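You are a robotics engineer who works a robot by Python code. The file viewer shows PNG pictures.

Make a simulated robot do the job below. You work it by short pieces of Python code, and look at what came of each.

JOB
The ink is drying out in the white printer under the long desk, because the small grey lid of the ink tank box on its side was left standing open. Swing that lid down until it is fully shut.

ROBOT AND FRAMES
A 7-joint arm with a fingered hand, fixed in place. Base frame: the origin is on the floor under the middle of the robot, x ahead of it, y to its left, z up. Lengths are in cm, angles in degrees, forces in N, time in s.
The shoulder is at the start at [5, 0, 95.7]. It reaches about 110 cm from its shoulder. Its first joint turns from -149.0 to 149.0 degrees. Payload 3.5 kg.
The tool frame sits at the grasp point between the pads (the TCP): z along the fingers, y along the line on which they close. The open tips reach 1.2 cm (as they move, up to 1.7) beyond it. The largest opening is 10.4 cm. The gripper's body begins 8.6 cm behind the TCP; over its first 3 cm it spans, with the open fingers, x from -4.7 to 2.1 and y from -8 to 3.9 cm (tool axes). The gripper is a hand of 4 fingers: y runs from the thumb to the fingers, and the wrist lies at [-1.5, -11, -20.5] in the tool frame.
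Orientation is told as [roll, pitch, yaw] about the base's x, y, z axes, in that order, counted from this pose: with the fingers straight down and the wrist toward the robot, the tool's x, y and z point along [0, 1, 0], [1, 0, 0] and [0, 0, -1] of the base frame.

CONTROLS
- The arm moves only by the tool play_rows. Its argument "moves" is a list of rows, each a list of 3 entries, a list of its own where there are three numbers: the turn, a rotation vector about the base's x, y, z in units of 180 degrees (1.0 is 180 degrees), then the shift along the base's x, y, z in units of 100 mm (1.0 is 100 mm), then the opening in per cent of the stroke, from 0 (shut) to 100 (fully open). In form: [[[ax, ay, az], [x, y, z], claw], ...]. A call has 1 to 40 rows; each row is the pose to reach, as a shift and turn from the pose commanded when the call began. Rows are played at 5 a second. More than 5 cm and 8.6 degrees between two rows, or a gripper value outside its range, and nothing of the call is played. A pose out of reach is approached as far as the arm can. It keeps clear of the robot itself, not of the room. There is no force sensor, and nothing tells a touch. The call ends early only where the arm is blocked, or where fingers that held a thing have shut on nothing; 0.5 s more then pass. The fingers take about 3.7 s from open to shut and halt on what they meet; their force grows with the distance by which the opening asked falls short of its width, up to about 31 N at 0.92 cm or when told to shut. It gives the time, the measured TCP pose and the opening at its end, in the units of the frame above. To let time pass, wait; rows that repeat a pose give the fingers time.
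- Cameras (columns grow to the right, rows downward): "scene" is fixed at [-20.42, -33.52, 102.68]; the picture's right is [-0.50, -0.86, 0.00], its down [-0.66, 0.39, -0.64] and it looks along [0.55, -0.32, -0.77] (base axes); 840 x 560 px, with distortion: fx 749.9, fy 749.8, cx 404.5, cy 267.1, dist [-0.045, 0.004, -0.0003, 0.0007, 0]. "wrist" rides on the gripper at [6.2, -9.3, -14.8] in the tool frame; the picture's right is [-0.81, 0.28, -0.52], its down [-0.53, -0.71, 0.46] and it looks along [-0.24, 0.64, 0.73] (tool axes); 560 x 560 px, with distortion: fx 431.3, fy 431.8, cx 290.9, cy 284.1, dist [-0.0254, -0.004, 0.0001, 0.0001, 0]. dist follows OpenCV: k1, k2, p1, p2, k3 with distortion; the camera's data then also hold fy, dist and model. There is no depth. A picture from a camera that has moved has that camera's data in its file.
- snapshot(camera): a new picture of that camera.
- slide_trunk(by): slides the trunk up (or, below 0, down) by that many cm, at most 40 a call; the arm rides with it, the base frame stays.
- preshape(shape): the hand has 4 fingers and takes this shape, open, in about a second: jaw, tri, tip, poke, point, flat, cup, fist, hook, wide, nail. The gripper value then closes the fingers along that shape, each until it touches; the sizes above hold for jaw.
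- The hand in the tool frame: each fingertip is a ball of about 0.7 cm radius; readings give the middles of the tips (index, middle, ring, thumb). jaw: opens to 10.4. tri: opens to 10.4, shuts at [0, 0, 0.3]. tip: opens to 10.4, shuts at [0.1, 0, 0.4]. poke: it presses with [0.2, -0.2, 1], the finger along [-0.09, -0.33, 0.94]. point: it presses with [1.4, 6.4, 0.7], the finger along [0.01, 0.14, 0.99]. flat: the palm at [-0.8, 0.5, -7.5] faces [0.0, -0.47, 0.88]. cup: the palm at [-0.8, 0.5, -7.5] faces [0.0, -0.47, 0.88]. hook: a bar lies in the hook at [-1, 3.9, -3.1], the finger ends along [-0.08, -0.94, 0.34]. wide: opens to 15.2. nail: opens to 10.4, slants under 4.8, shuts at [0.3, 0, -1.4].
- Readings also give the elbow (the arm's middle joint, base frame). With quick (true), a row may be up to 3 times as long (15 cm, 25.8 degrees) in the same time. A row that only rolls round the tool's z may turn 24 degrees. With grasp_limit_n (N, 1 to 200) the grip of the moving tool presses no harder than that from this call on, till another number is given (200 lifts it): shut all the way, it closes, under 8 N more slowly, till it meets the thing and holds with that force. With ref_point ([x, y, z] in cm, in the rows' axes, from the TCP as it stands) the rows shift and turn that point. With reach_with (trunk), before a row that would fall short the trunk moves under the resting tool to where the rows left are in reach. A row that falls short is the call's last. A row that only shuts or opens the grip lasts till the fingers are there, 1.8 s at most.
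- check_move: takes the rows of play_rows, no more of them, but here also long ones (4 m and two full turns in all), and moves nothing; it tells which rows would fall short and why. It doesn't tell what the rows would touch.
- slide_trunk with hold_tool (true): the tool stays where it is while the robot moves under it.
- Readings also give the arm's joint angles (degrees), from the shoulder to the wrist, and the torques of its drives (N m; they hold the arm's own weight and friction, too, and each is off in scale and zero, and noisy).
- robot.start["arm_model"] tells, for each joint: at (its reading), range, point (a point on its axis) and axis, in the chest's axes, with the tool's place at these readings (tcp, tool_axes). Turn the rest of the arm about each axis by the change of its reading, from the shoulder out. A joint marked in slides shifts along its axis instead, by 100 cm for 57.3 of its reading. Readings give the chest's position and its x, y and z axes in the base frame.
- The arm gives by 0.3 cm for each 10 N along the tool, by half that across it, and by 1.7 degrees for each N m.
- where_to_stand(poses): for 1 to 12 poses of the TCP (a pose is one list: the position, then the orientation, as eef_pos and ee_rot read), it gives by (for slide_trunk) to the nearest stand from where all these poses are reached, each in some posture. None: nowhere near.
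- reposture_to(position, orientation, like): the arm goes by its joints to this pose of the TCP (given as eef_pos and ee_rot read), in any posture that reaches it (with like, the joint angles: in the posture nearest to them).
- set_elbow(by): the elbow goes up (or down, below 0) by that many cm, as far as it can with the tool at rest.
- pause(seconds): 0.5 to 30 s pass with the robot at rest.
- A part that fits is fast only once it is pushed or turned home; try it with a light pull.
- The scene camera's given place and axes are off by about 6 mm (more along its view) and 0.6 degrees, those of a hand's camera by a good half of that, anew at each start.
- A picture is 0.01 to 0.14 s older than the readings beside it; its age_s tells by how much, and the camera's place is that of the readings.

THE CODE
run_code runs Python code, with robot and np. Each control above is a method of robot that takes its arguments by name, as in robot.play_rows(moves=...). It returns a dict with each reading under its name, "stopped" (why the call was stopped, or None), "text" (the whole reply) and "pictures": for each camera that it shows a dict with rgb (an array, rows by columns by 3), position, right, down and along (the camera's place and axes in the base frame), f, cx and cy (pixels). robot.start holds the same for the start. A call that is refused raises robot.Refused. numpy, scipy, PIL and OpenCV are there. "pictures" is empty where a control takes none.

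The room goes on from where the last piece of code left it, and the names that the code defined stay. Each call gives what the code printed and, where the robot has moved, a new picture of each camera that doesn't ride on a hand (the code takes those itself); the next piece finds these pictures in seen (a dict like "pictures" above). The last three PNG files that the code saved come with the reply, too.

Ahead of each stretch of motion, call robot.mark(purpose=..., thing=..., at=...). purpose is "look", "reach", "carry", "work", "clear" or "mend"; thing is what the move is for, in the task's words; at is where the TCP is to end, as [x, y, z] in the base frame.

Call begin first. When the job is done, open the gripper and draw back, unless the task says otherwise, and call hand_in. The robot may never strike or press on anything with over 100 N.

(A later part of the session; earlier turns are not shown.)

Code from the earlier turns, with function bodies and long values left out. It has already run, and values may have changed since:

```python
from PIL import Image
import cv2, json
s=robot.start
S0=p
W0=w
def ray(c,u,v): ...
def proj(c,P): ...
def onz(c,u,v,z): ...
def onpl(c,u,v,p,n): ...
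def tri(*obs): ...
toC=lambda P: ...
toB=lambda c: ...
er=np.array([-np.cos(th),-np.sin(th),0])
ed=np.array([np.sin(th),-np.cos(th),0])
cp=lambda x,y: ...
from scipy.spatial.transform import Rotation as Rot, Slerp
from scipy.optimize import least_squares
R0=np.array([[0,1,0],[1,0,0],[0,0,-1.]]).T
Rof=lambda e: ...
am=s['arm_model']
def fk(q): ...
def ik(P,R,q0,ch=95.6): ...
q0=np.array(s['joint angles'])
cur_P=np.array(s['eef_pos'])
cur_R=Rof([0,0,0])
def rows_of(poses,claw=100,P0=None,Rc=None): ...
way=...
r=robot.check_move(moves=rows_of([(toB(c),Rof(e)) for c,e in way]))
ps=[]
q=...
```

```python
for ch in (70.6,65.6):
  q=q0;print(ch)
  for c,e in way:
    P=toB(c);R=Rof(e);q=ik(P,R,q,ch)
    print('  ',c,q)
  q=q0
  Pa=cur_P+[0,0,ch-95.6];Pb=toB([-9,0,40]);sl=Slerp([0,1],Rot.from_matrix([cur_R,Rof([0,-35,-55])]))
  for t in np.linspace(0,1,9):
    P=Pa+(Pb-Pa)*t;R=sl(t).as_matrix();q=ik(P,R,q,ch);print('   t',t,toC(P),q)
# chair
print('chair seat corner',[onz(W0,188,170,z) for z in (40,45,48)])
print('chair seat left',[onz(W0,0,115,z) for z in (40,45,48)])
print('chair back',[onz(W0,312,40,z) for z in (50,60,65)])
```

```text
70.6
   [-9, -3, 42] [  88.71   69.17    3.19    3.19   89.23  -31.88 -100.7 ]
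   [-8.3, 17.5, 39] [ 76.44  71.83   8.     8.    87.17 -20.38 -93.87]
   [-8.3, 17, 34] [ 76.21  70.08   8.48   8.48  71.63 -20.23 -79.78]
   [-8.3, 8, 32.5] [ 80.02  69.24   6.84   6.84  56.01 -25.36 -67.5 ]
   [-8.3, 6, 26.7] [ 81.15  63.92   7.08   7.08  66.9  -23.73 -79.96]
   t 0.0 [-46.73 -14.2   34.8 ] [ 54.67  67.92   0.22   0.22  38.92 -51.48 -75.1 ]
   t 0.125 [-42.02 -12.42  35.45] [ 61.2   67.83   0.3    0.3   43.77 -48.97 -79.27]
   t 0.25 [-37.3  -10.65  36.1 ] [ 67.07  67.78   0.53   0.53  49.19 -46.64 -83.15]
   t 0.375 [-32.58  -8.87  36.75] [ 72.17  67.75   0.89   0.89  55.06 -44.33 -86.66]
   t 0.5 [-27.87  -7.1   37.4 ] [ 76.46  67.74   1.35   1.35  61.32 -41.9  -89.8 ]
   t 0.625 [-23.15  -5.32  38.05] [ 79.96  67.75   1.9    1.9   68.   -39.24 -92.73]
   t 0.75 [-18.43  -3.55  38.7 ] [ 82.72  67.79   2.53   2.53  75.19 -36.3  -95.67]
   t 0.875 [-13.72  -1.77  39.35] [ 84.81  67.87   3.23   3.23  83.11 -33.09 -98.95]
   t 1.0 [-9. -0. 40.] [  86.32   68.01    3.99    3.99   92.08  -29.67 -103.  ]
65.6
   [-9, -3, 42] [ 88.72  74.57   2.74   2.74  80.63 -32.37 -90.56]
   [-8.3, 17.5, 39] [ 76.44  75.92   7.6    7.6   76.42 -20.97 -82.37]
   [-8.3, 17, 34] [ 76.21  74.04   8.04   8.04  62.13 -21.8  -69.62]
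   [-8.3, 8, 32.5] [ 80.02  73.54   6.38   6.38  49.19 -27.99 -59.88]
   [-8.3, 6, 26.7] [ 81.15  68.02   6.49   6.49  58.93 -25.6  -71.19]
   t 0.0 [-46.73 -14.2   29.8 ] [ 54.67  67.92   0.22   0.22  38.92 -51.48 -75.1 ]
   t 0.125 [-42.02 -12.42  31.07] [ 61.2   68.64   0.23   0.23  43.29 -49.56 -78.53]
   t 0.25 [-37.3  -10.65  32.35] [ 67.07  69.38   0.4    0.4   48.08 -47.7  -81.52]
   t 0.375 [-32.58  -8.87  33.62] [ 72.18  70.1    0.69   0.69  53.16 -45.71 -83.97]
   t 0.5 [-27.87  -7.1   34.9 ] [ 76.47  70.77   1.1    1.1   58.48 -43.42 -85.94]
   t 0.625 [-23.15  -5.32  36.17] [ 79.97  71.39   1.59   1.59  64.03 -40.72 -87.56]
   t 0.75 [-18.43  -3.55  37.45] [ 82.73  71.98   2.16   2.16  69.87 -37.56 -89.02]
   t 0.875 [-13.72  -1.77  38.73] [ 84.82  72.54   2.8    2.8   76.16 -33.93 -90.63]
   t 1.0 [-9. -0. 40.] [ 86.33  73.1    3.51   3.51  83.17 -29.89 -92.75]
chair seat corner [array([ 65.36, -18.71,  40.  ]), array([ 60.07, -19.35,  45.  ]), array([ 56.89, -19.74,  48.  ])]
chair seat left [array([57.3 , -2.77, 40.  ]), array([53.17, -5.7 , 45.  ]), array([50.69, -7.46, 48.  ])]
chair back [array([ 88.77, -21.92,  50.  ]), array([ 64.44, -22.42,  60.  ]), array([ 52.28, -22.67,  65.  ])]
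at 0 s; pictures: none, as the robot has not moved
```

```python
robot.mark(purpose='reach',thing='grey lid of the ink tank box',at=[37.95,-29.3,29.8])
r=robot.preshape(shape='poke');print(r['text'])
r=robot.slide_trunk(by=-30);print(r['text'])
W1=robot.snapshot(camera='wrist')['pictures']['wrist']
S1=robot.snapshot(camera='scene')['pictures']['scene'];r1=r
Image.fromarray(W1['rgb']).resize((1120,1120),Image.BICUBIC).save('b.png')
```

```text
time_s: 1.6
eef_pos: [37.93, -29.33, 59.81]
ee_rot: [0.0, -0.1, 0.0]
finger_gap: 0.0
shape: poke
fingertips: [[0.07, 0.58, 0.5], [-0.89, -0.34, -4.47], [-2.47, -0.73, -5.21], [1.03, -0.07, -3.76]]
joint angles: [54.5, 68.1, 0.2, 0.2, 38.8, -51.6, -74.9]
joint torques: [-0.52, 8.3, -11.99, -8.64, 0.45, 0.23, -0.06]
elbow: [21.46, -23.2, 84.48]
trunk travel left (down, up): [-44.2, 26.8]
chest position: [-0.04, -0.08, 95.6]
chest axes: [[1.0, 0.0, 0.0008], [0.0, 1.0, 0.0], [-0.0008, 0.0, 1.0]]
time_s: 6.0
eef_pos: [37.96, -29.39, 29.95]
ee_rot: [0.0, -0.1, 0.0]
finger_gap: 0.0
shape: poke
fingertips: [[0.15, 0.04, 0.29], [-0.89, -0.37, -4.72], [-2.54, -0.72, -5.57], [0.62, -0.29, -4.07]]
joint angles: [54.6, 68.0, 0.2, 0.2, 38.9, -51.6, -75.0]
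joint torques: [-0.22, 7.61, -12.28, -8.73, 0.49, 0.23, -0.09]
elbow: [21.61, -23.04, 54.07]
trunk travel left (down, up): [-14.2, 56.8]
chest position: [-0.02, 0.08, 65.68]
chest axes: [[1.0, 0.0, 0.0008], [0.0, 1.0, 0.0001], [-0.0008, -0.0001, 1.0]]
at 6 s; pictures: scene, b.png
```

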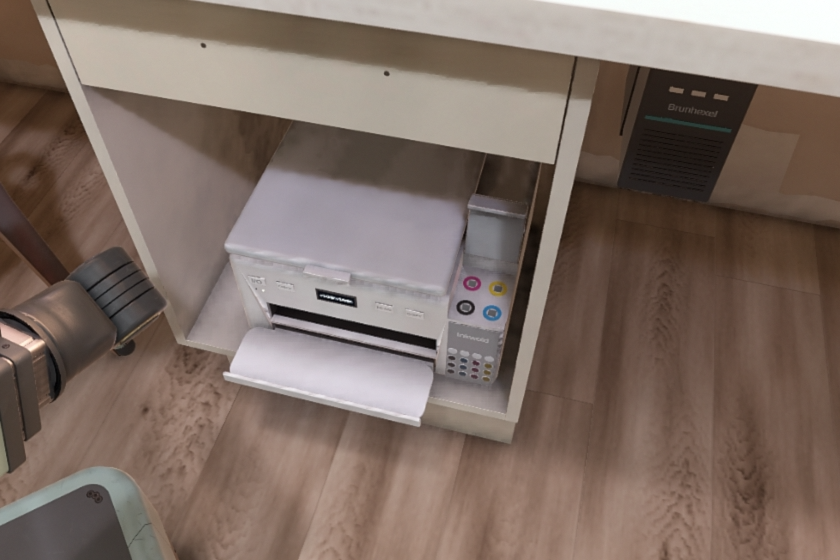

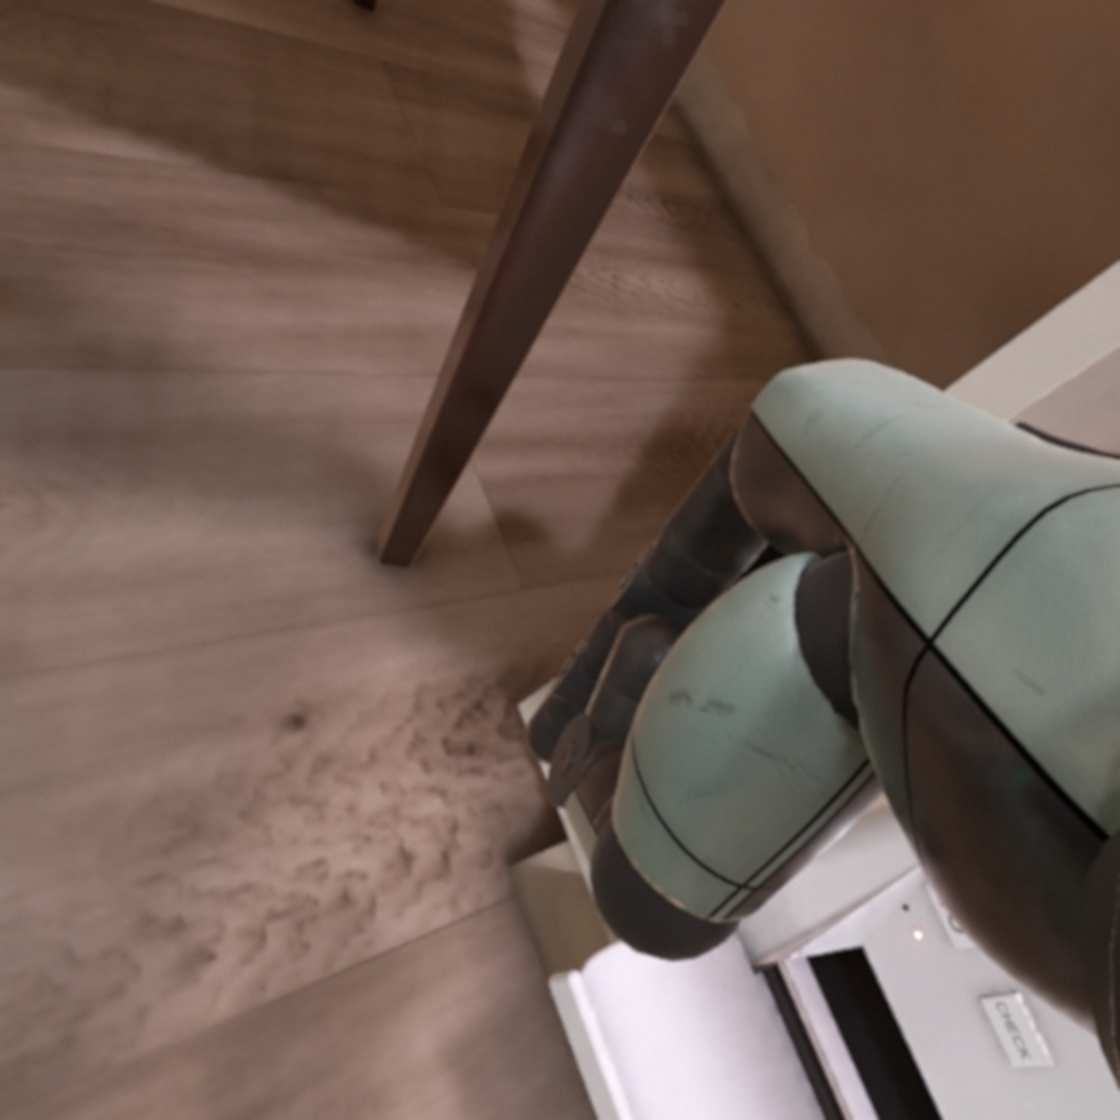

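```python
cur_P=np.array(r1['eef_pos']);Rm=Rof(r1['ee_rot'])
camT={k:Rm.T@W1[k] for k in('right','down','along')};camT['position']=Rm.T@(W1['position']-cur_P);print(camT)
def wcam(P,R):
    c=dict(W1)
    for k in('right','down','along'):c[k]=R@camT[k]
    c['position']=P+R@camT['position'];return c
pts=[[-11.4,4,23.6],[-11.4,13.7,23.6],[-11.4,13.7,26],[-11.3,15.2,36],[-11.3,13,36.3],[-4.3,13,36.3],[-4.3,15.2,36],[-4.3,13.7,26],[-4.3,13.7,23.6],[-4.3,4,23.6]]
im=W1['rgb'].copy()
for (c,e),col in zip([([-9,0,40],[0,-35,-55]),([-9,5,39],[0,-32,-55]),([-10,2,38],[0,-30,-58]),([-18,-3,37],[0,-27,-45])],[(255,0,0),(0,255,0),(0,0,255),(255,255,0)]):
    uv=proj(wcam(toB(c),Rof(e)),toB(pts));cv2.polylines(im,[uv.astype(np.int32)],True,col,1)
Image.fromarray(im).resize((1120,1120)).save('a.png')
print('LL',*(lambda t:(toC(t[0]),t[1]))(tri((S0,178.3,343.3),(W0,168,419.5),(W1,258.5,353))))
print('LLw',*(lambda t:(toC(t[0]),t[1]))(tri((W0,168,419.5),(W1,258.5,353))))
print('check',*(lambda t:(toC(t[0]),t[1]))(tri((S0,285,285.8),(W0,282,532.4),(W1,508,515))))
print('led',*(lambda t:(toC(t[0]),t[1]))(tri((S0,263,290),(W1,458.5,467))))
print(proj(S1,[cur_P+Rm@t for t in r1['fingertips']+[[-1.5,-11,-20.5]]]),proj(W1,[cur_P+Rm@t for t in r1['fingertips']]))
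Image.fromarray(S1['rgb']).crop((0,230,200,490)).resize((1000,1300),Image.LANCZOS).save('c.png')
Image.fromarray(W1['rgb']).crop((230,230,430,490)).resize((1000,1300),Image.LANCZOS).save('b.png')
```

```text
{'right': array([-0.81,  0.28, -0.52]), 'down': array([-0.53, -0.71,  0.46]), 'along': array([-0.24,  0.64,  0.73]), 'position': array([  6.16,  -9.41, -14.85])}
LL [-51.98  -0.44   7.98] [0.84, 0.45, 0.4]
LLw [-52.04  -0.83   7.8 ] [0.06, 0.06]
check [-33.36   2.32  24.65] [0.73, 0.47, 0.31]
led [-36.87   3.04  22.19] [0.46, 0.46]
[[121.47 349.74]
 [118.6  323.69]
 [131.7  315.43]
 [106.98 332.05]
 [107.92 302.  ]] [[283.14 362.4 ]
 [377.24 339.91]
 [429.7  363.61]
 [332.35 323.14]]
at 6 s; pictures: a.png, c.png, b.png
```

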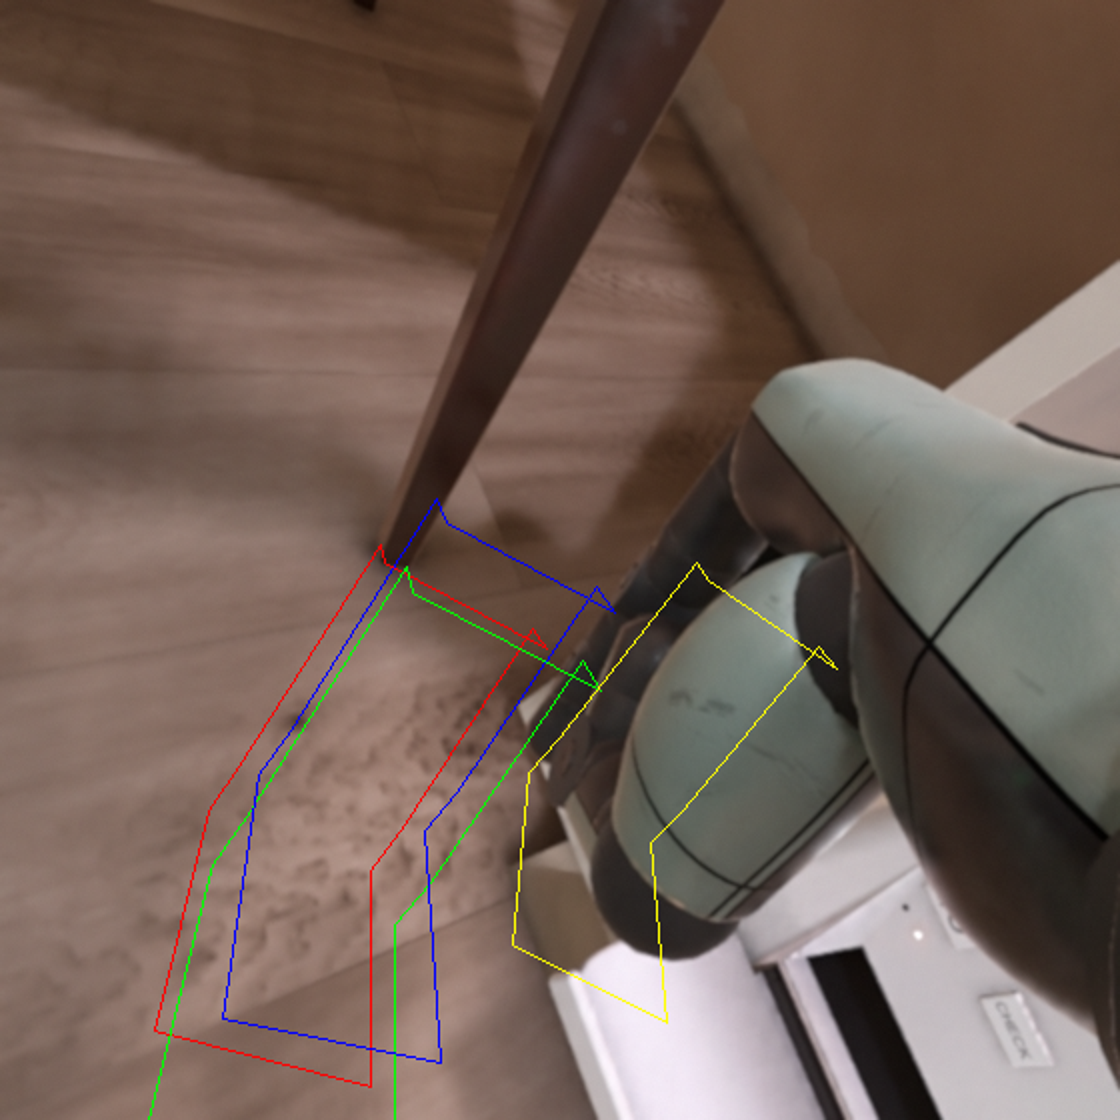

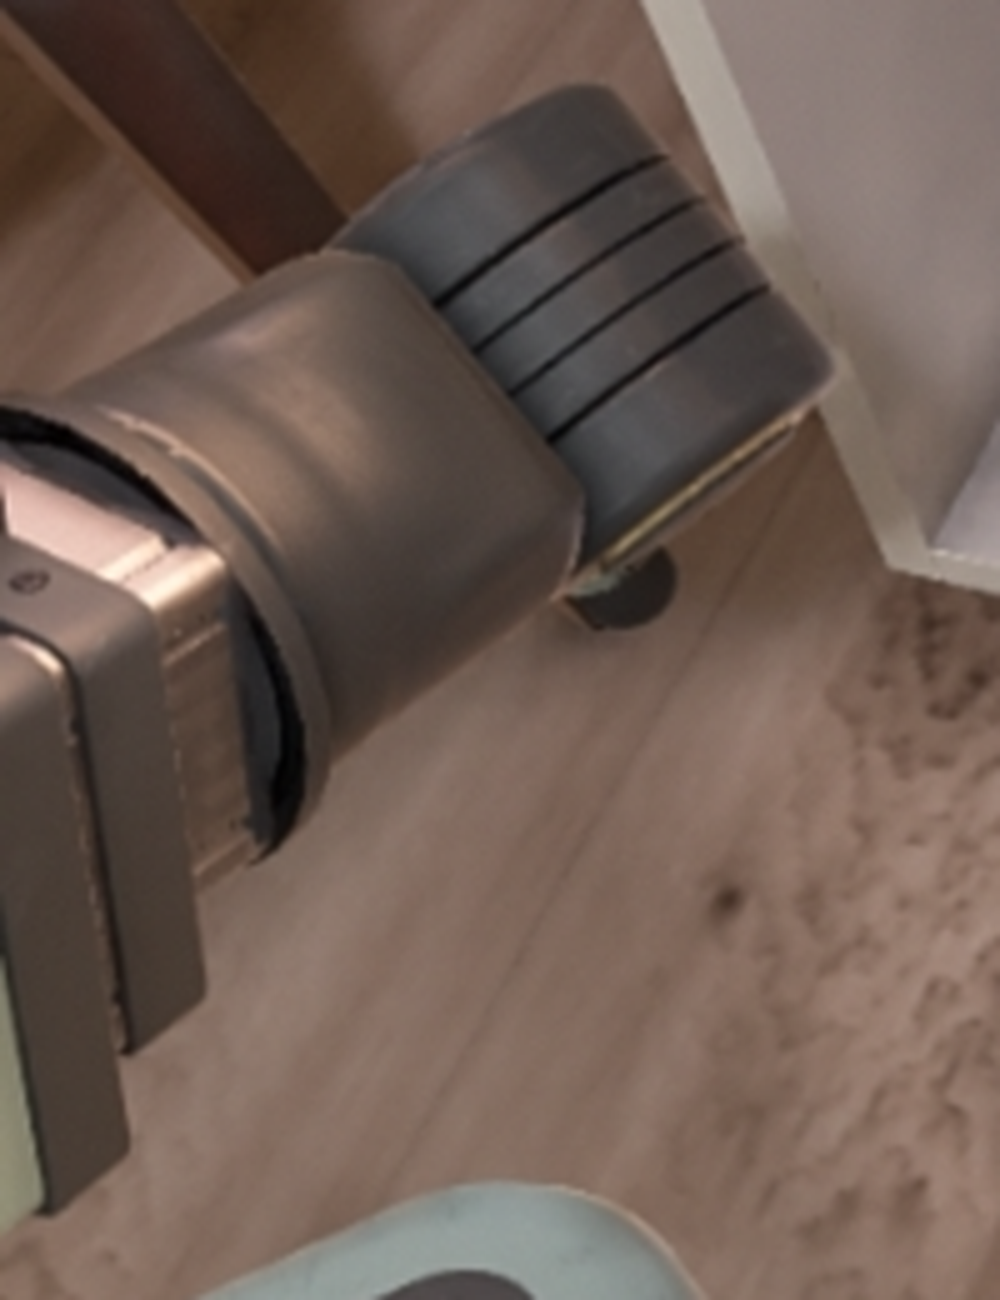

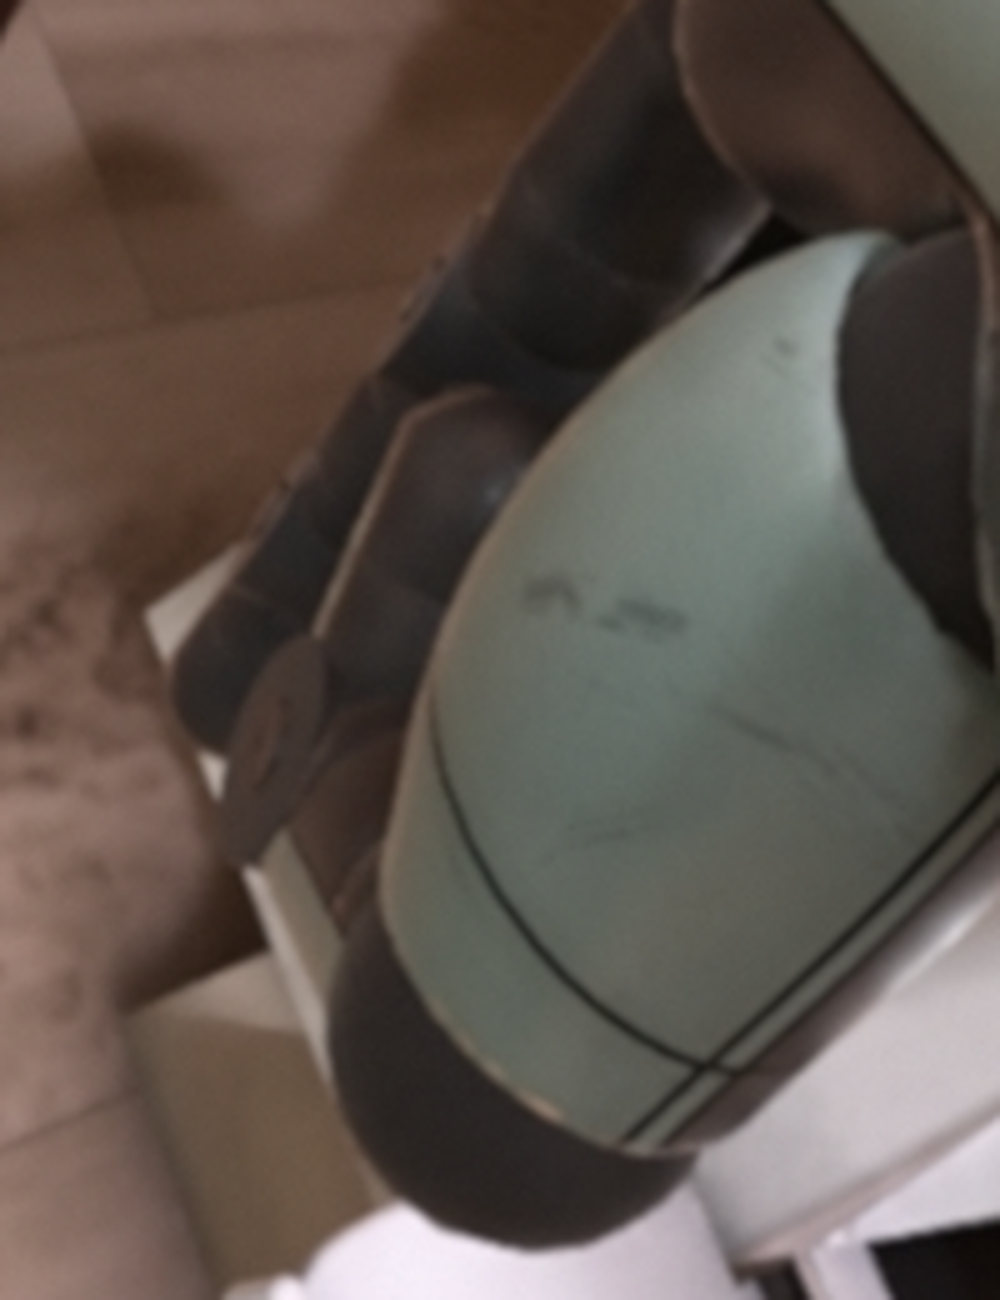

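```python
cur_P=np.array(r1['eef_pos']);cur_R=Rof([0,0,0])
def bez(cs,t):
    cs=[np.array(c,float) for c in cs]
    while len(cs)>1: cs=[a+(b-a)*t for a,b in zip(cs,cs[1:])]
    return cs[0]
ease=lambda t:t*t*(3-2*t)
def snap():
    return robot.snapshot(camera='scene')['pictures']['scene'],robot.snapshot(camera='wrist')['pictures']['wrist']
def play(poses,purpose):
    global cur_P,cur_R
    rows=rows_of(poses)
    t=robot.check_move(moves=rows)['text'];print(t)
    if 'would fall short: row' in t: return None
    robot.mark(purpose=purpose,thing='grey lid of the ink tank box',at=[round(float(v),1) for v in poses[-1][0]])
    r=robot.play_rows(moves=rows);print(r['text']);cur_P,cur_R=poses[-1]
    print('cmd',toC(cur_P),'is',toC(r['eef_pos']))
    return r
sl=Slerp([0,1],Rot.from_matrix([cur_R,Rof([0,-32,-55])]))
poses=[];q=q0
for t in np.linspace(0,1,19)[1:]:
    u=ease(t);P=toB(bez([toC(cur_P),[-18,-10,37.5],[-9.5,1,39]],u));R=sl(u).as_matrix();poses.append((P,R));q=ik(P,R,q,65.68)
    assert q[2]>0.05,q
r2=play(poses,'reach')
S2,W2=snap()
Image.fromarray(W2['rgb']).resize((1120,1120),Image.BICUBIC).save('b.png')
```

```text
every row is in reach
fingertips at the last pose, as now bent (base frame): [[22.9, -66.4, 38.8], [20.2, -64.6, 42.8], [18.5, -64.9, 43.3], [21.6, -64.0, 42.3]]
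time_s: 10.6
eef_pos: [22.48, -66.3, 38.91]
ee_rot: [0.3, -31.8, -55.0]
finger_gap: 0.0
shape: poke
fingertips: [[0.15, 0.04, 0.29], [-0.89, -0.37, -4.72], [-2.54, -0.72, -5.57], [0.62, -0.29, -4.07]]
joint angles: [84.7, 73.4, 3.8, 3.8, 76.4, -28.8, -86.1]
joint torques: [-0.59, 11.64, -8.88, -6.32, 0.46, 0.0, -0.06]
elbow: [8.63, -41.33, 53.32]
joints allow a turn about the tool's z of: [20.0, -140.0]
trunk travel left (down, up): [-14.2, 56.8]
chest position: [-0.04, 0.05, 65.68]
chest axes: [[1.0, 0.0, 0.001], [0.0, 1.0, 0.0004], [-0.001, -0.0004, 1.0]]
cmd [-9.5  1.  39. ] is [-9.59  0.89 38.91]
at 11 s; pictures: scene, b.png
```

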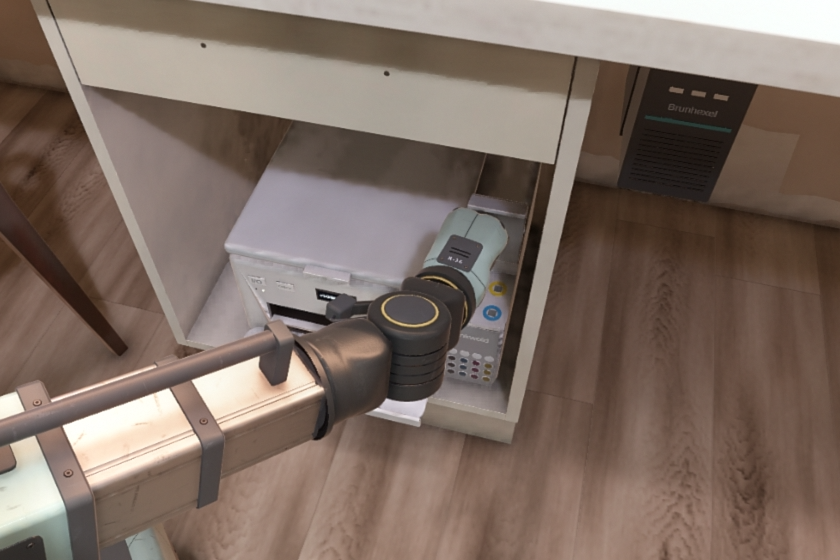

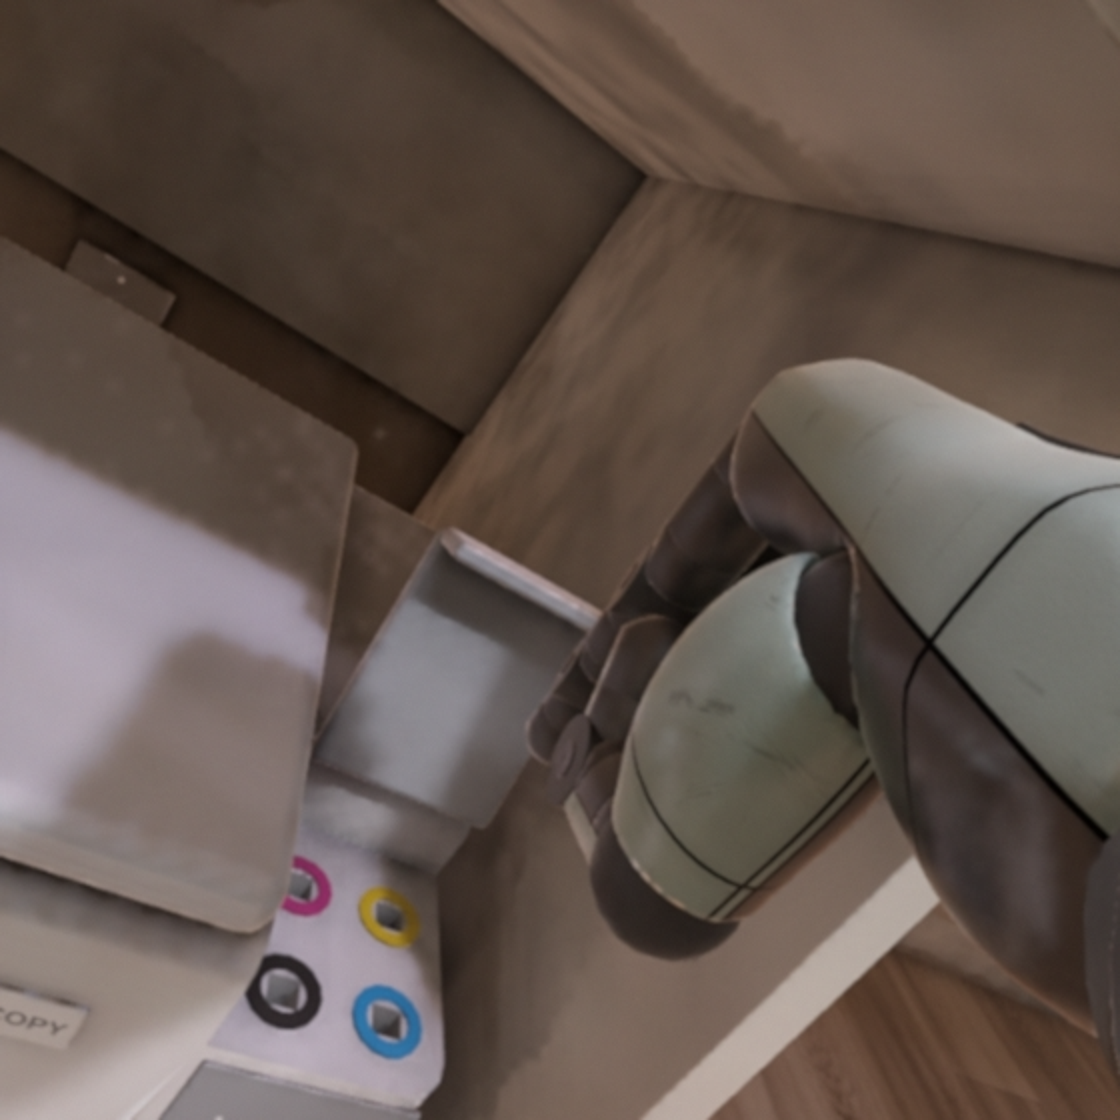

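```python
def zoom(c,box,k,name,g=1.0):
    a=(255*np.clip((c['rgb']/255.)*g,0,1)).astype(np.uint8)
    Image.fromarray(a).crop(box).resize(((box[2]-box[0])*k,(box[3]-box[1])*k),Image.LANCZOS).save(name)
zoom(W2,(140,250,320,450),6,'a.png',1.5)
zoom(W2,(80,400,260,560),6,'b.png',1.3)
T=lambda *o:(lambda t:(toC(t[0]),t[1]))(tri(*o))
h=lambda x,y:((x+.5)/2-.5,(y+.5)/2-.5)
print('yel',T((S0,*cp(463,950)),(W2,*h(389,917))))
print('cy',T((S0,*cp(417,1144)),(W2,*h(386,1022))))
print('blk',T((S0,*cp(205,1100)),(W2,*h(283,991))))
print('lipL',T((S0,*cp(225,288)),(W2,*h(457,540))))
print('topL',T((S0,*cp(275,190)),(W2,*h(445,530))))
print('hL',T((S0,*cp(195,665)),(W2,*h(313,762))))
print('hR',T((S0,*cp(625,750)),(W2,*h(484,828))))
```

```text
yel (array([-6.06,  9.28, 24.96]), [0.3, 0.3])
cy (array([-6.12,  5.06, 25.08]), [0.33, 0.33])
blk (array([-9.58,  5.13, 25.03]), [0.31, 0.31])
lipL (array([-11.26,  11.02,  37.8 ]), [0.02, 0.02])
topL (array([-10.98,  14.19,  36.82]), [0.12, 0.12])
hL (array([-11.09,  11.37,  28.3 ]), [0.34, 0.34])
hR (array([-4.07, 11.37, 28.35]), [0.25, 0.25])
at 11 s; pictures: a.png, b.png
```

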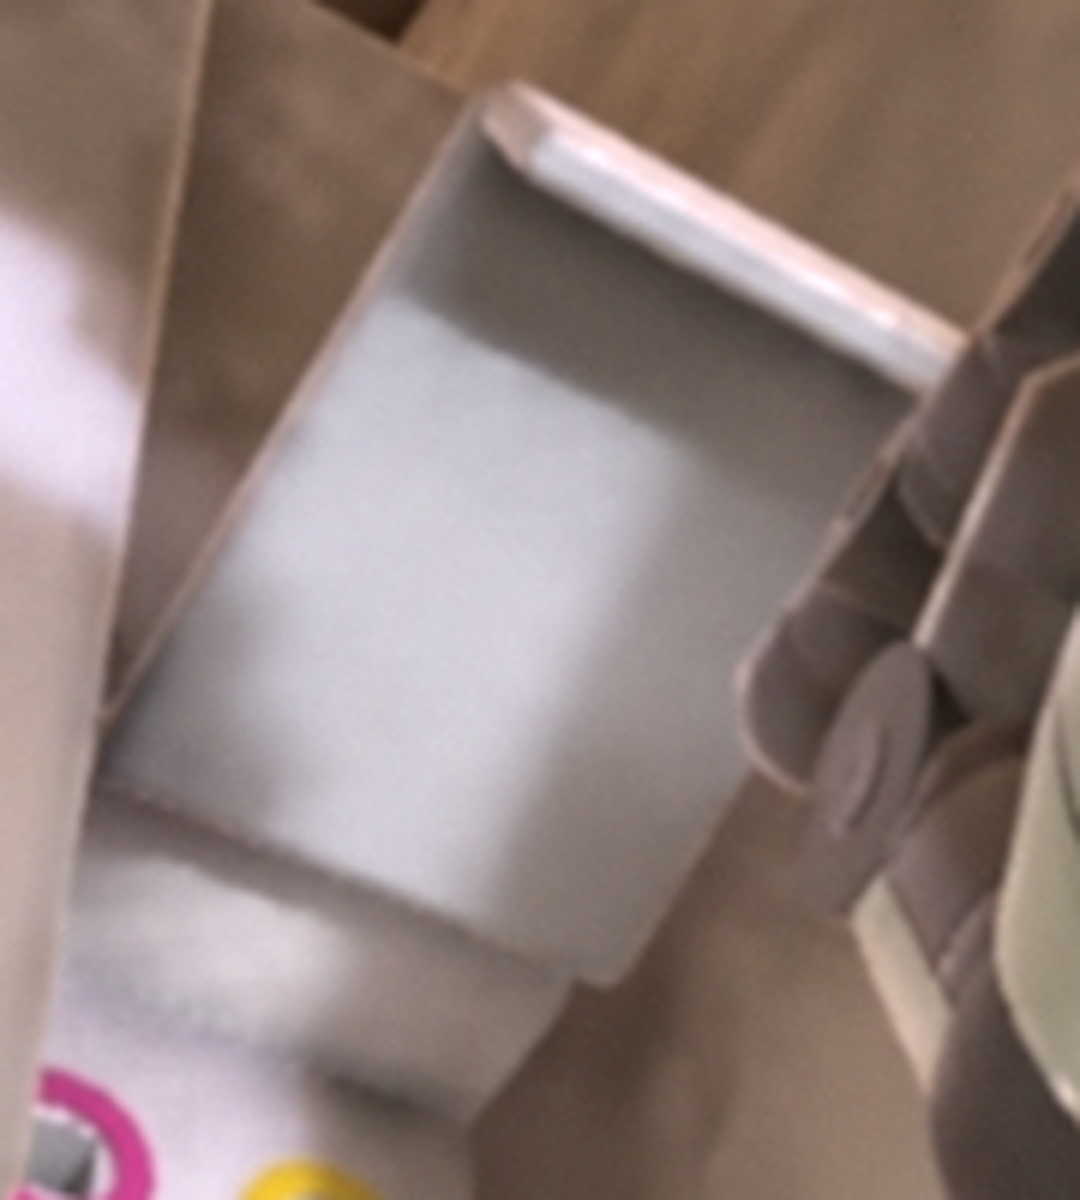

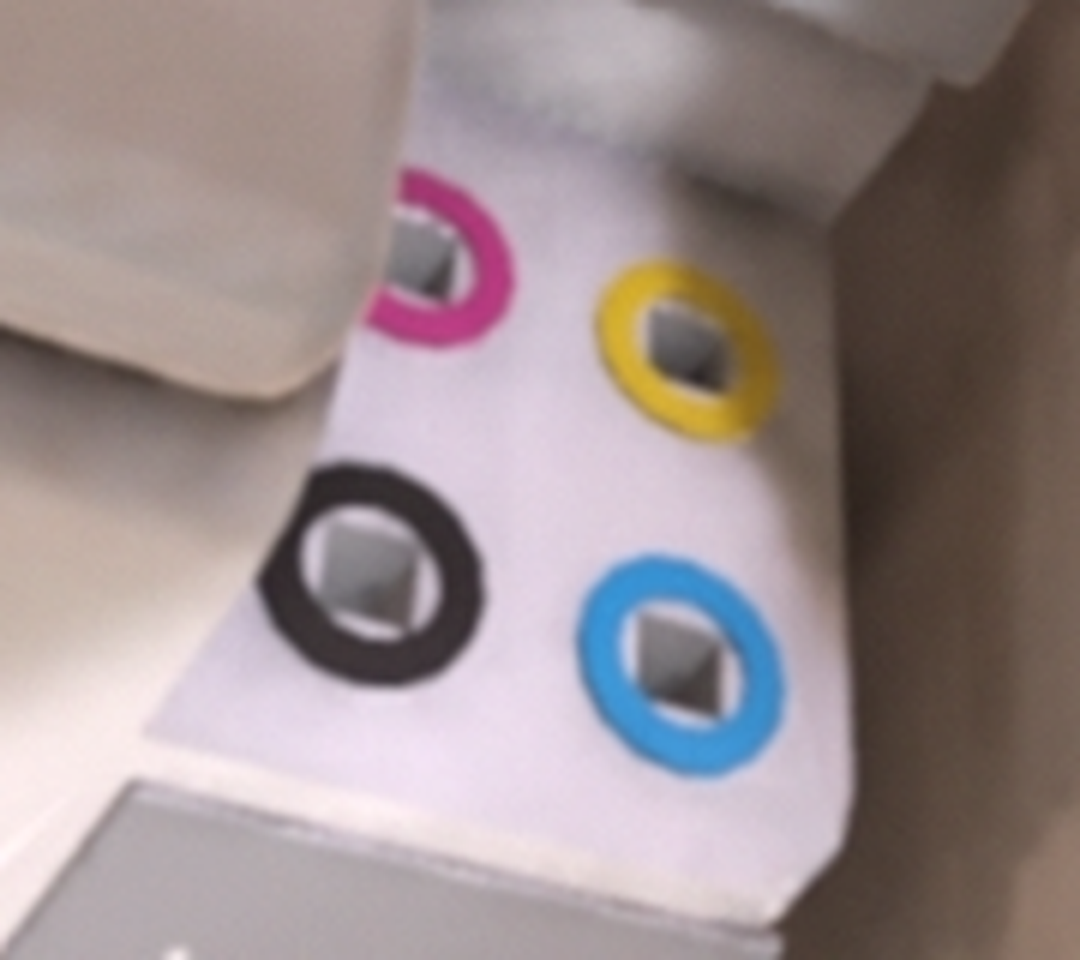

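```python
za=lambda x,y:(140+(x+.5)/6-.5,250+(y+.5)/6-.5)
zb=lambda x,y:(80+(x+.5)/6-.5,400+(y+.5)/6-.5)
cams=dict(S=S0,W0=W0,W1=W1,W2=W2)
obs=dict(
 LL=dict(S=(177.5,343.1),W0=(167.8,419.6),W1=(258.3,352.3)),
 tray=dict(S=(222.8,372),W0=(159,515),W1=(274.3,487.3)),
 check=dict(S=(284.7,285.8),W0=(281.8,532),W1=(508,515)),
 led=dict(S=(262.8,289.9),W1=(458.5,467)),
 dot=dict(S=(255.7,288.3),W1=(452.5,453.5)),
 knot=dict(S=(144.8,409.7),W0=(96.5,421.5),W1=(147.5,360)),
 yel=dict(S=cp(463,950),W2=zb(688,350)),
 cy=dict(S=cp(417,1144),W2=zb(681,664)),
 blk=dict(S=cp(205,1100),W2=zb(370,574)),
 mag=dict(S=cp(257,908),W2=zb(418,258)),
 lipL=dict(S=cp(228,283),W2=za(545,135)),
 stepR=dict(S=cp(612,840),W2=zb(830,232)),
 hR=dict(S=cp(628,752),W2=za(612,985)),
)
known=[('S',np.array(s['eef_pos'])+Rof(s['ee_rot'])@s['fingertips'][1],(27,110.8),1.5),
       ('S',np.array(s['eef_pos'])+Rof(s['ee_rot'])@s['fingertips'][2],(43.2,101.5),1.5),
       ('S',np.array(r1['eef_pos'])+Rof(r1['ee_rot'])@[-1.5,-11,-20.5],None,3),
       ('W1',np.array(r1['eef_pos'])+Rof(r1['ee_rot'])@r1['fingertips'][0],(280,365),3),
       ('W0',np.array(s['eef_pos'])+Rof(s['ee_rot'])@s['fingertips'][1],(331,286),3)]
def adj(c,x,e=None):
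    M=np.stack([c['right'],c['down'],c['along']],1);d=dict(c)
    if e is not None:x=x+e
    M2=M@Rot.from_rotvec(np.radians(x[3:6])).as_matrix()
    d['right'],d['down'],d['along']=M2.T;d['position']=c['position']+M@x[:3];return d
def BA():
    global CA,PT,XW,XS
    names=list(obs);wn=[k for k in cams if k!='S']
    X0=np.r_[np.zeros(12+6*len(wn)),np.concatenate([tri(*[(cams[k],*uv) for k,uv in obs[n].items()])[0] for n in names])]
    def un(X):
        C={'S':adj(S0,X[:6])}
        for i,k in enumerate(wn):C[k]=adj(cams[k],X[6:12],X[12+6*i:18+6*i])
        return C,dict(zip(names,X[12+6*len(wn):].reshape(-1,3)))
    def f(X):
        C,P=un(X);res=[X[:6]/[.45,.45,.7,.45,.45,.45],X[6:12]/.27,X[12:12+6*len(wn)]/.06]
        for n in names:
            for k,uv in obs[n].items():res.append((proj(C[k],P[n])[0]-uv)/(.6 if k=='S' else 1.))
        for k,Pk,uv,sg in known:
            if uv:res.append((proj(C[k],Pk)[0]-uv)/sg)
        res.append([P['knot'][2]/.1]);res.append([(P[a][2]-P['cy'][2])/.05 for a in('yel','blk','mag')])
        return np.concatenate(res)
    o=least_squares(f,X0,loss='soft_l1',f_scale=1.5);CA,PT=un(o.x);XS=o.x[:6];XW=o.x[6:12]
    cov=np.linalg.inv(o.jac.T@o.jac);sd=np.sqrt(np.diag(cov))[12+6*len(wn):].reshape(-1,3)
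    print('cost',o.cost,XS,XW)
    for n,d in zip(names,sd):print(n,toC(PT[n]),d,[np.round(proj(CA[k],PT[n])[0]-uv,1).tolist() for k,uv in obs[n].items()])
BA()
rl=toC(PT['lipL'])[0]
for n,uv in dict(topback=za(482,95),top=za(515,82),edgemid=za(290,420),edgelow=za(105,715)).items(): print(n,toC(onpl(CA['W2'],*uv,toB([rl,0,0]),er)))
print('wall/ceil',toC(onpl(CA['W2'],*h(648,177),toB([-1.8,0,0]),er)),toC(onpl(CA['W2'],*h(1110,267),toB([-1.8,0,0]),er)))
```

```text
cost 17.441330080068692 [ 0.1   0.08 -0.21 -0.42 -0.3  -0.15] [ 0.15 -0.04 -0.17 -0.04 -0.05 -0.33]
LL [-51.8   -1.21   8.76] [0.31 0.18 0.42] [[0.1, -0.1], [-0.4, -0.0], [0.0, -0.1]]
tray [-40.43  -7.75  14.38] [0.2  0.17 0.37] [[-0.2, 4.7], [0.3, -1.3], [1.8, 0.2]]
check [-33.44   1.68  25.2 ] [0.2  0.18 0.24] [[0.0, 0.0], [-0.1, 0.6], [0.0, -0.4]]
led [-36.92   1.78  23.07] [0.22 0.19 0.26] [[-0.0, -0.1], [-0.1, 0.1]]
dot [-37.91   1.73  23.15] [0.22 0.19 0.26] [[-0.0, -0.1], [-0.1, 0.1]]
knot [-55.97  -9.    -0.02] [0.19 0.17 0.1 ] [[-0.1, -0.3], [-0.3, 0.4], [-0.1, 0.1]]
yel [-6.33  8.01 25.71] [0.15 0.34 0.34] [[-0.1, -0.1], [0.1, 0.1]]
cy [-6.34  4.01 25.71] [0.13 0.31 0.34] [[-0.1, -0.3], [0.1, 0.3]]
blk [-9.74  4.   25.72] [0.15 0.29 0.35] [[0.1, -0.2], [-0.1, 0.3]]
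mag [-9.71  7.99 25.72] [0.17 0.32 0.35] [[0.2, 0.0], [-0.2, -0.0]]
lipL [-11.37   9.64  38.26] [0.18 0.29 0.22] [[0.0, 0.0], [-0.0, -0.0]]
stepR [-4.32 10.8  25.67] [0.17 0.37 0.36] [[0.1, 0.7], [-0.0, -1.1]]
hR [-4.35 10.17 28.89] [0.16 0.36 0.31] [[-0.1, -0.4], [0.0, 0.5]]
topback [-11.37  12.43  37.28]
top [-11.37  11.64  37.87]
edgemid [-11.37  11.29  33.31]
edgelow [-11.37  10.6   29.36]
wall/ceil [-1.8  57.69 54.68] [-1.8   7.53 54.96]
at 11 s; pictures: none, as the robot has not moved
```

```python
del obs['tray'];BA()
SA=CA['S']
LR=toC(onz(SA,517.5,422,PT['LL'][2]));print('LR',LR)
fp=toB([0,LR[1],0])
for n,uv in dict(drawerBR=(554,164),drawerBL=(81,84),top=(599,61),inner=(506.5,413)).items(): print(n,toC(onpl(SA,*uv,fp,ed)))
for uv in (h(643,1117),h(915,858),h(708,1117),h(938,905),h(1030,0),h(1118,108),h(1085,0),h(1118,38)): print('W2 on front',toC(onpl(CA['W2'],*uv,fp,ed)))
print('printer corner',T((SA,*cp(25,975)),(CA['W2'],*zb(290,340))))
Pw=np.array(r2['eef_pos'])+Rof(r2['ee_rot'])@[-1.5,-11,-20.5]
print('wrist px',proj(SA,Pw),'cm/px',((Pw-SA['position'])@SA['along'])/750)
zoom(S2,(300,180,540,420),5,'a.png')
```

```text
cost 4.810264098982522 [ 0.04  0.05 -0.1  -0.42 -0.28 -0.15] [ 0.11 -0.09 -0.19 -0.09 -0.01 -0.31]
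LL [-51.81  -1.2    8.75] [0.31 0.18 0.43] [[0.0, 0.1], [-0.3, -0.3], [0.3, 0.1]]
check [-33.45   1.68  25.2 ] [0.2  0.18 0.24] [[0.1, 0.2], [0.0, 0.2], [0.2, -0.4]]
led [-36.93   1.8   23.05] [0.22 0.19 0.26] [[0.0, 0.0], [0.0, -0.0]]
dot [-37.92   1.76  23.12] [0.22 0.19 0.26] [[0.0, 0.0], [0.0, -0.1]]
knot [-55.97  -8.99  -0.01] [0.19 0.17 0.1 ] [[-0.2, -0.1], [-0.1, 0.2], [0.2, 0.3]]
yel [-6.37  8.02 25.72] [0.15 0.34 0.34] [[-0.1, -0.1], [0.1, 0.1]]
cy [-6.38  4.02 25.72] [0.13 0.31 0.34] [[-0.1, -0.2], [0.1, 0.2]]
blk [-9.79  4.01 25.73] [0.14 0.29 0.34] [[0.1, -0.2], [-0.1, 0.2]]
mag [-9.75  8.   25.73] [0.17 0.32 0.34] [[0.2, 0.0], [-0.2, -0.0]]
lipL [-11.4    9.63  38.28] [0.17 0.29 0.21] [[-0.0, -0.0], [0.0, 0.0]]
stepR [-4.36 10.8  25.69] [0.17 0.37 0.35] [[0.1, 0.8], [-0.0, -1.1]]
hR [-4.39 10.16 28.92] [0.16 0.35 0.31] [[-0.1, -0.3], [0.0, 0.5]]
LR [-0.24 -1.08  8.75]
drawerBR [-2.46 -1.08 56.58]
drawerBL [-50.4   -1.08  56.41]
top [-0.62 -1.08 67.91]
inner [-1.97 -1.08 10.53]
W2 on front [-2.02 -1.08 31.06]
W2 on front [-1.95 -1.08 40.99]
W2 on front [-0.27 -1.08 31.67]
W2 on front [-0.22 -1.08 40.19]
W2 on front [-12.57  -1.08  53.11]
W2 on front [-10.38  -1.08  53.13]
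W2 on front [-11.9   -1.08  53.65]
W2 on front [-11.12  -1.08  53.69]
printer corner (array([-12.51,   2.34,  30.08]), [0.04, 0.04])
wrist px [[404.42 343.11]] cm/px 0.0831484334480131
at 11 s; pictures: a.png
```

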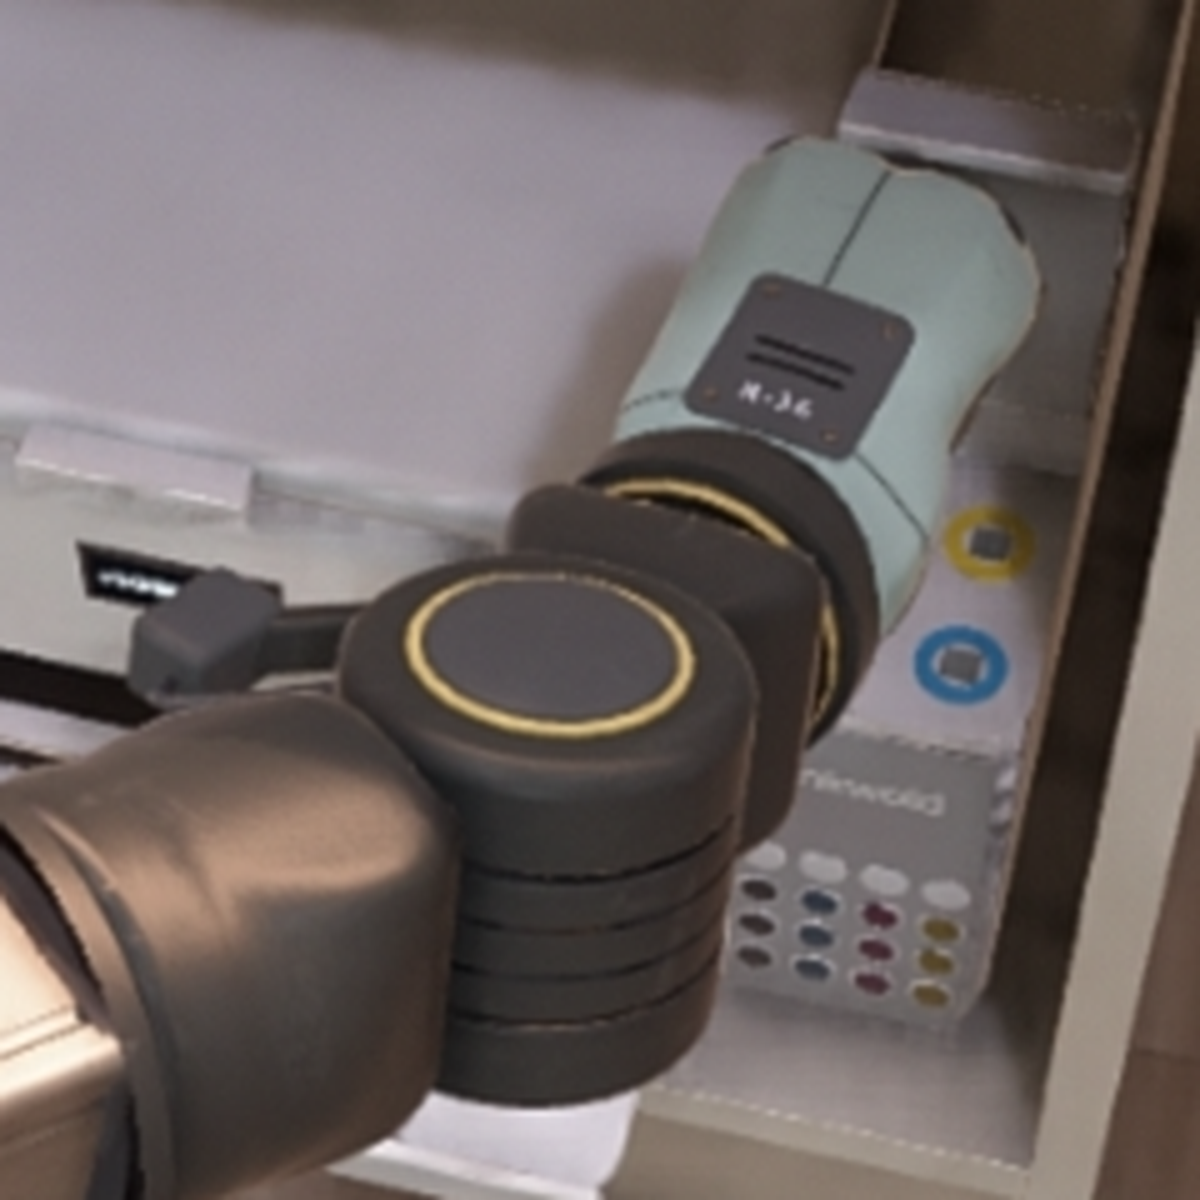

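```python
c0=toC(cur_P);poses=[]
for t in np.linspace(0,1,10)[1:]:
    u=ease(t);c=bez([c0,[-8.7,6,40.5],[-8.5,11.5,40.7],[-8.5,13.8,39.5]],u)
    poses.append((toB(c),Rof([0,float(bez([-32,-36,-36,-34],u)),-55])))
r3=play(poses,'reach')
S3,W3=snap()
zoom(W3,(0,0,560,560),2,'b.png',1.3)
zoom(W3,(100,280,380,560),4,'a.png',1.5)
```

```text
every row is in reach
fingertips at the last pose, as now bent (base frame): [[31.2, -76.2, 39.3], [28.5, -74.2, 43.2], [26.8, -74.5, 43.7], [30.0, -73.7, 42.7]]
time_s: 13.0
eef_pos: [30.97, -76.07, 39.43]
ee_rot: [0.0, -33.9, -55.2]
finger_gap: 0.0
shape: poke
fingertips: [[0.15, 0.04, 0.29], [-0.89, -0.37, -4.72], [-2.54, -0.72, -5.57], [0.62, -0.29, -4.07]]
joint angles: [77.8, 76.0, 6.6, 6.6, 73.6, -22.2, -80.2]
joint torques: [-0.5, 14.42, -7.78, -5.22, 0.31, 0.3, -0.01]
elbow: [16.1, -50.61, 53.22]
joints allow a turn about the tool's z of: [10.0, -140.0]
trunk travel left (down, up): [-14.2, 56.8]
chest position: [-0.03, 0.04, 65.68]
chest axes: [[1.0, 0.0, 0.0009], [0.0, 1.0, 0.0005], [-0.0009, -0.0005, 1.0]]
cmd [-8.5 13.8 39.5] is [-8.64 13.8  39.43]
at 13 s; pictures: scene, b.png, a.png
```

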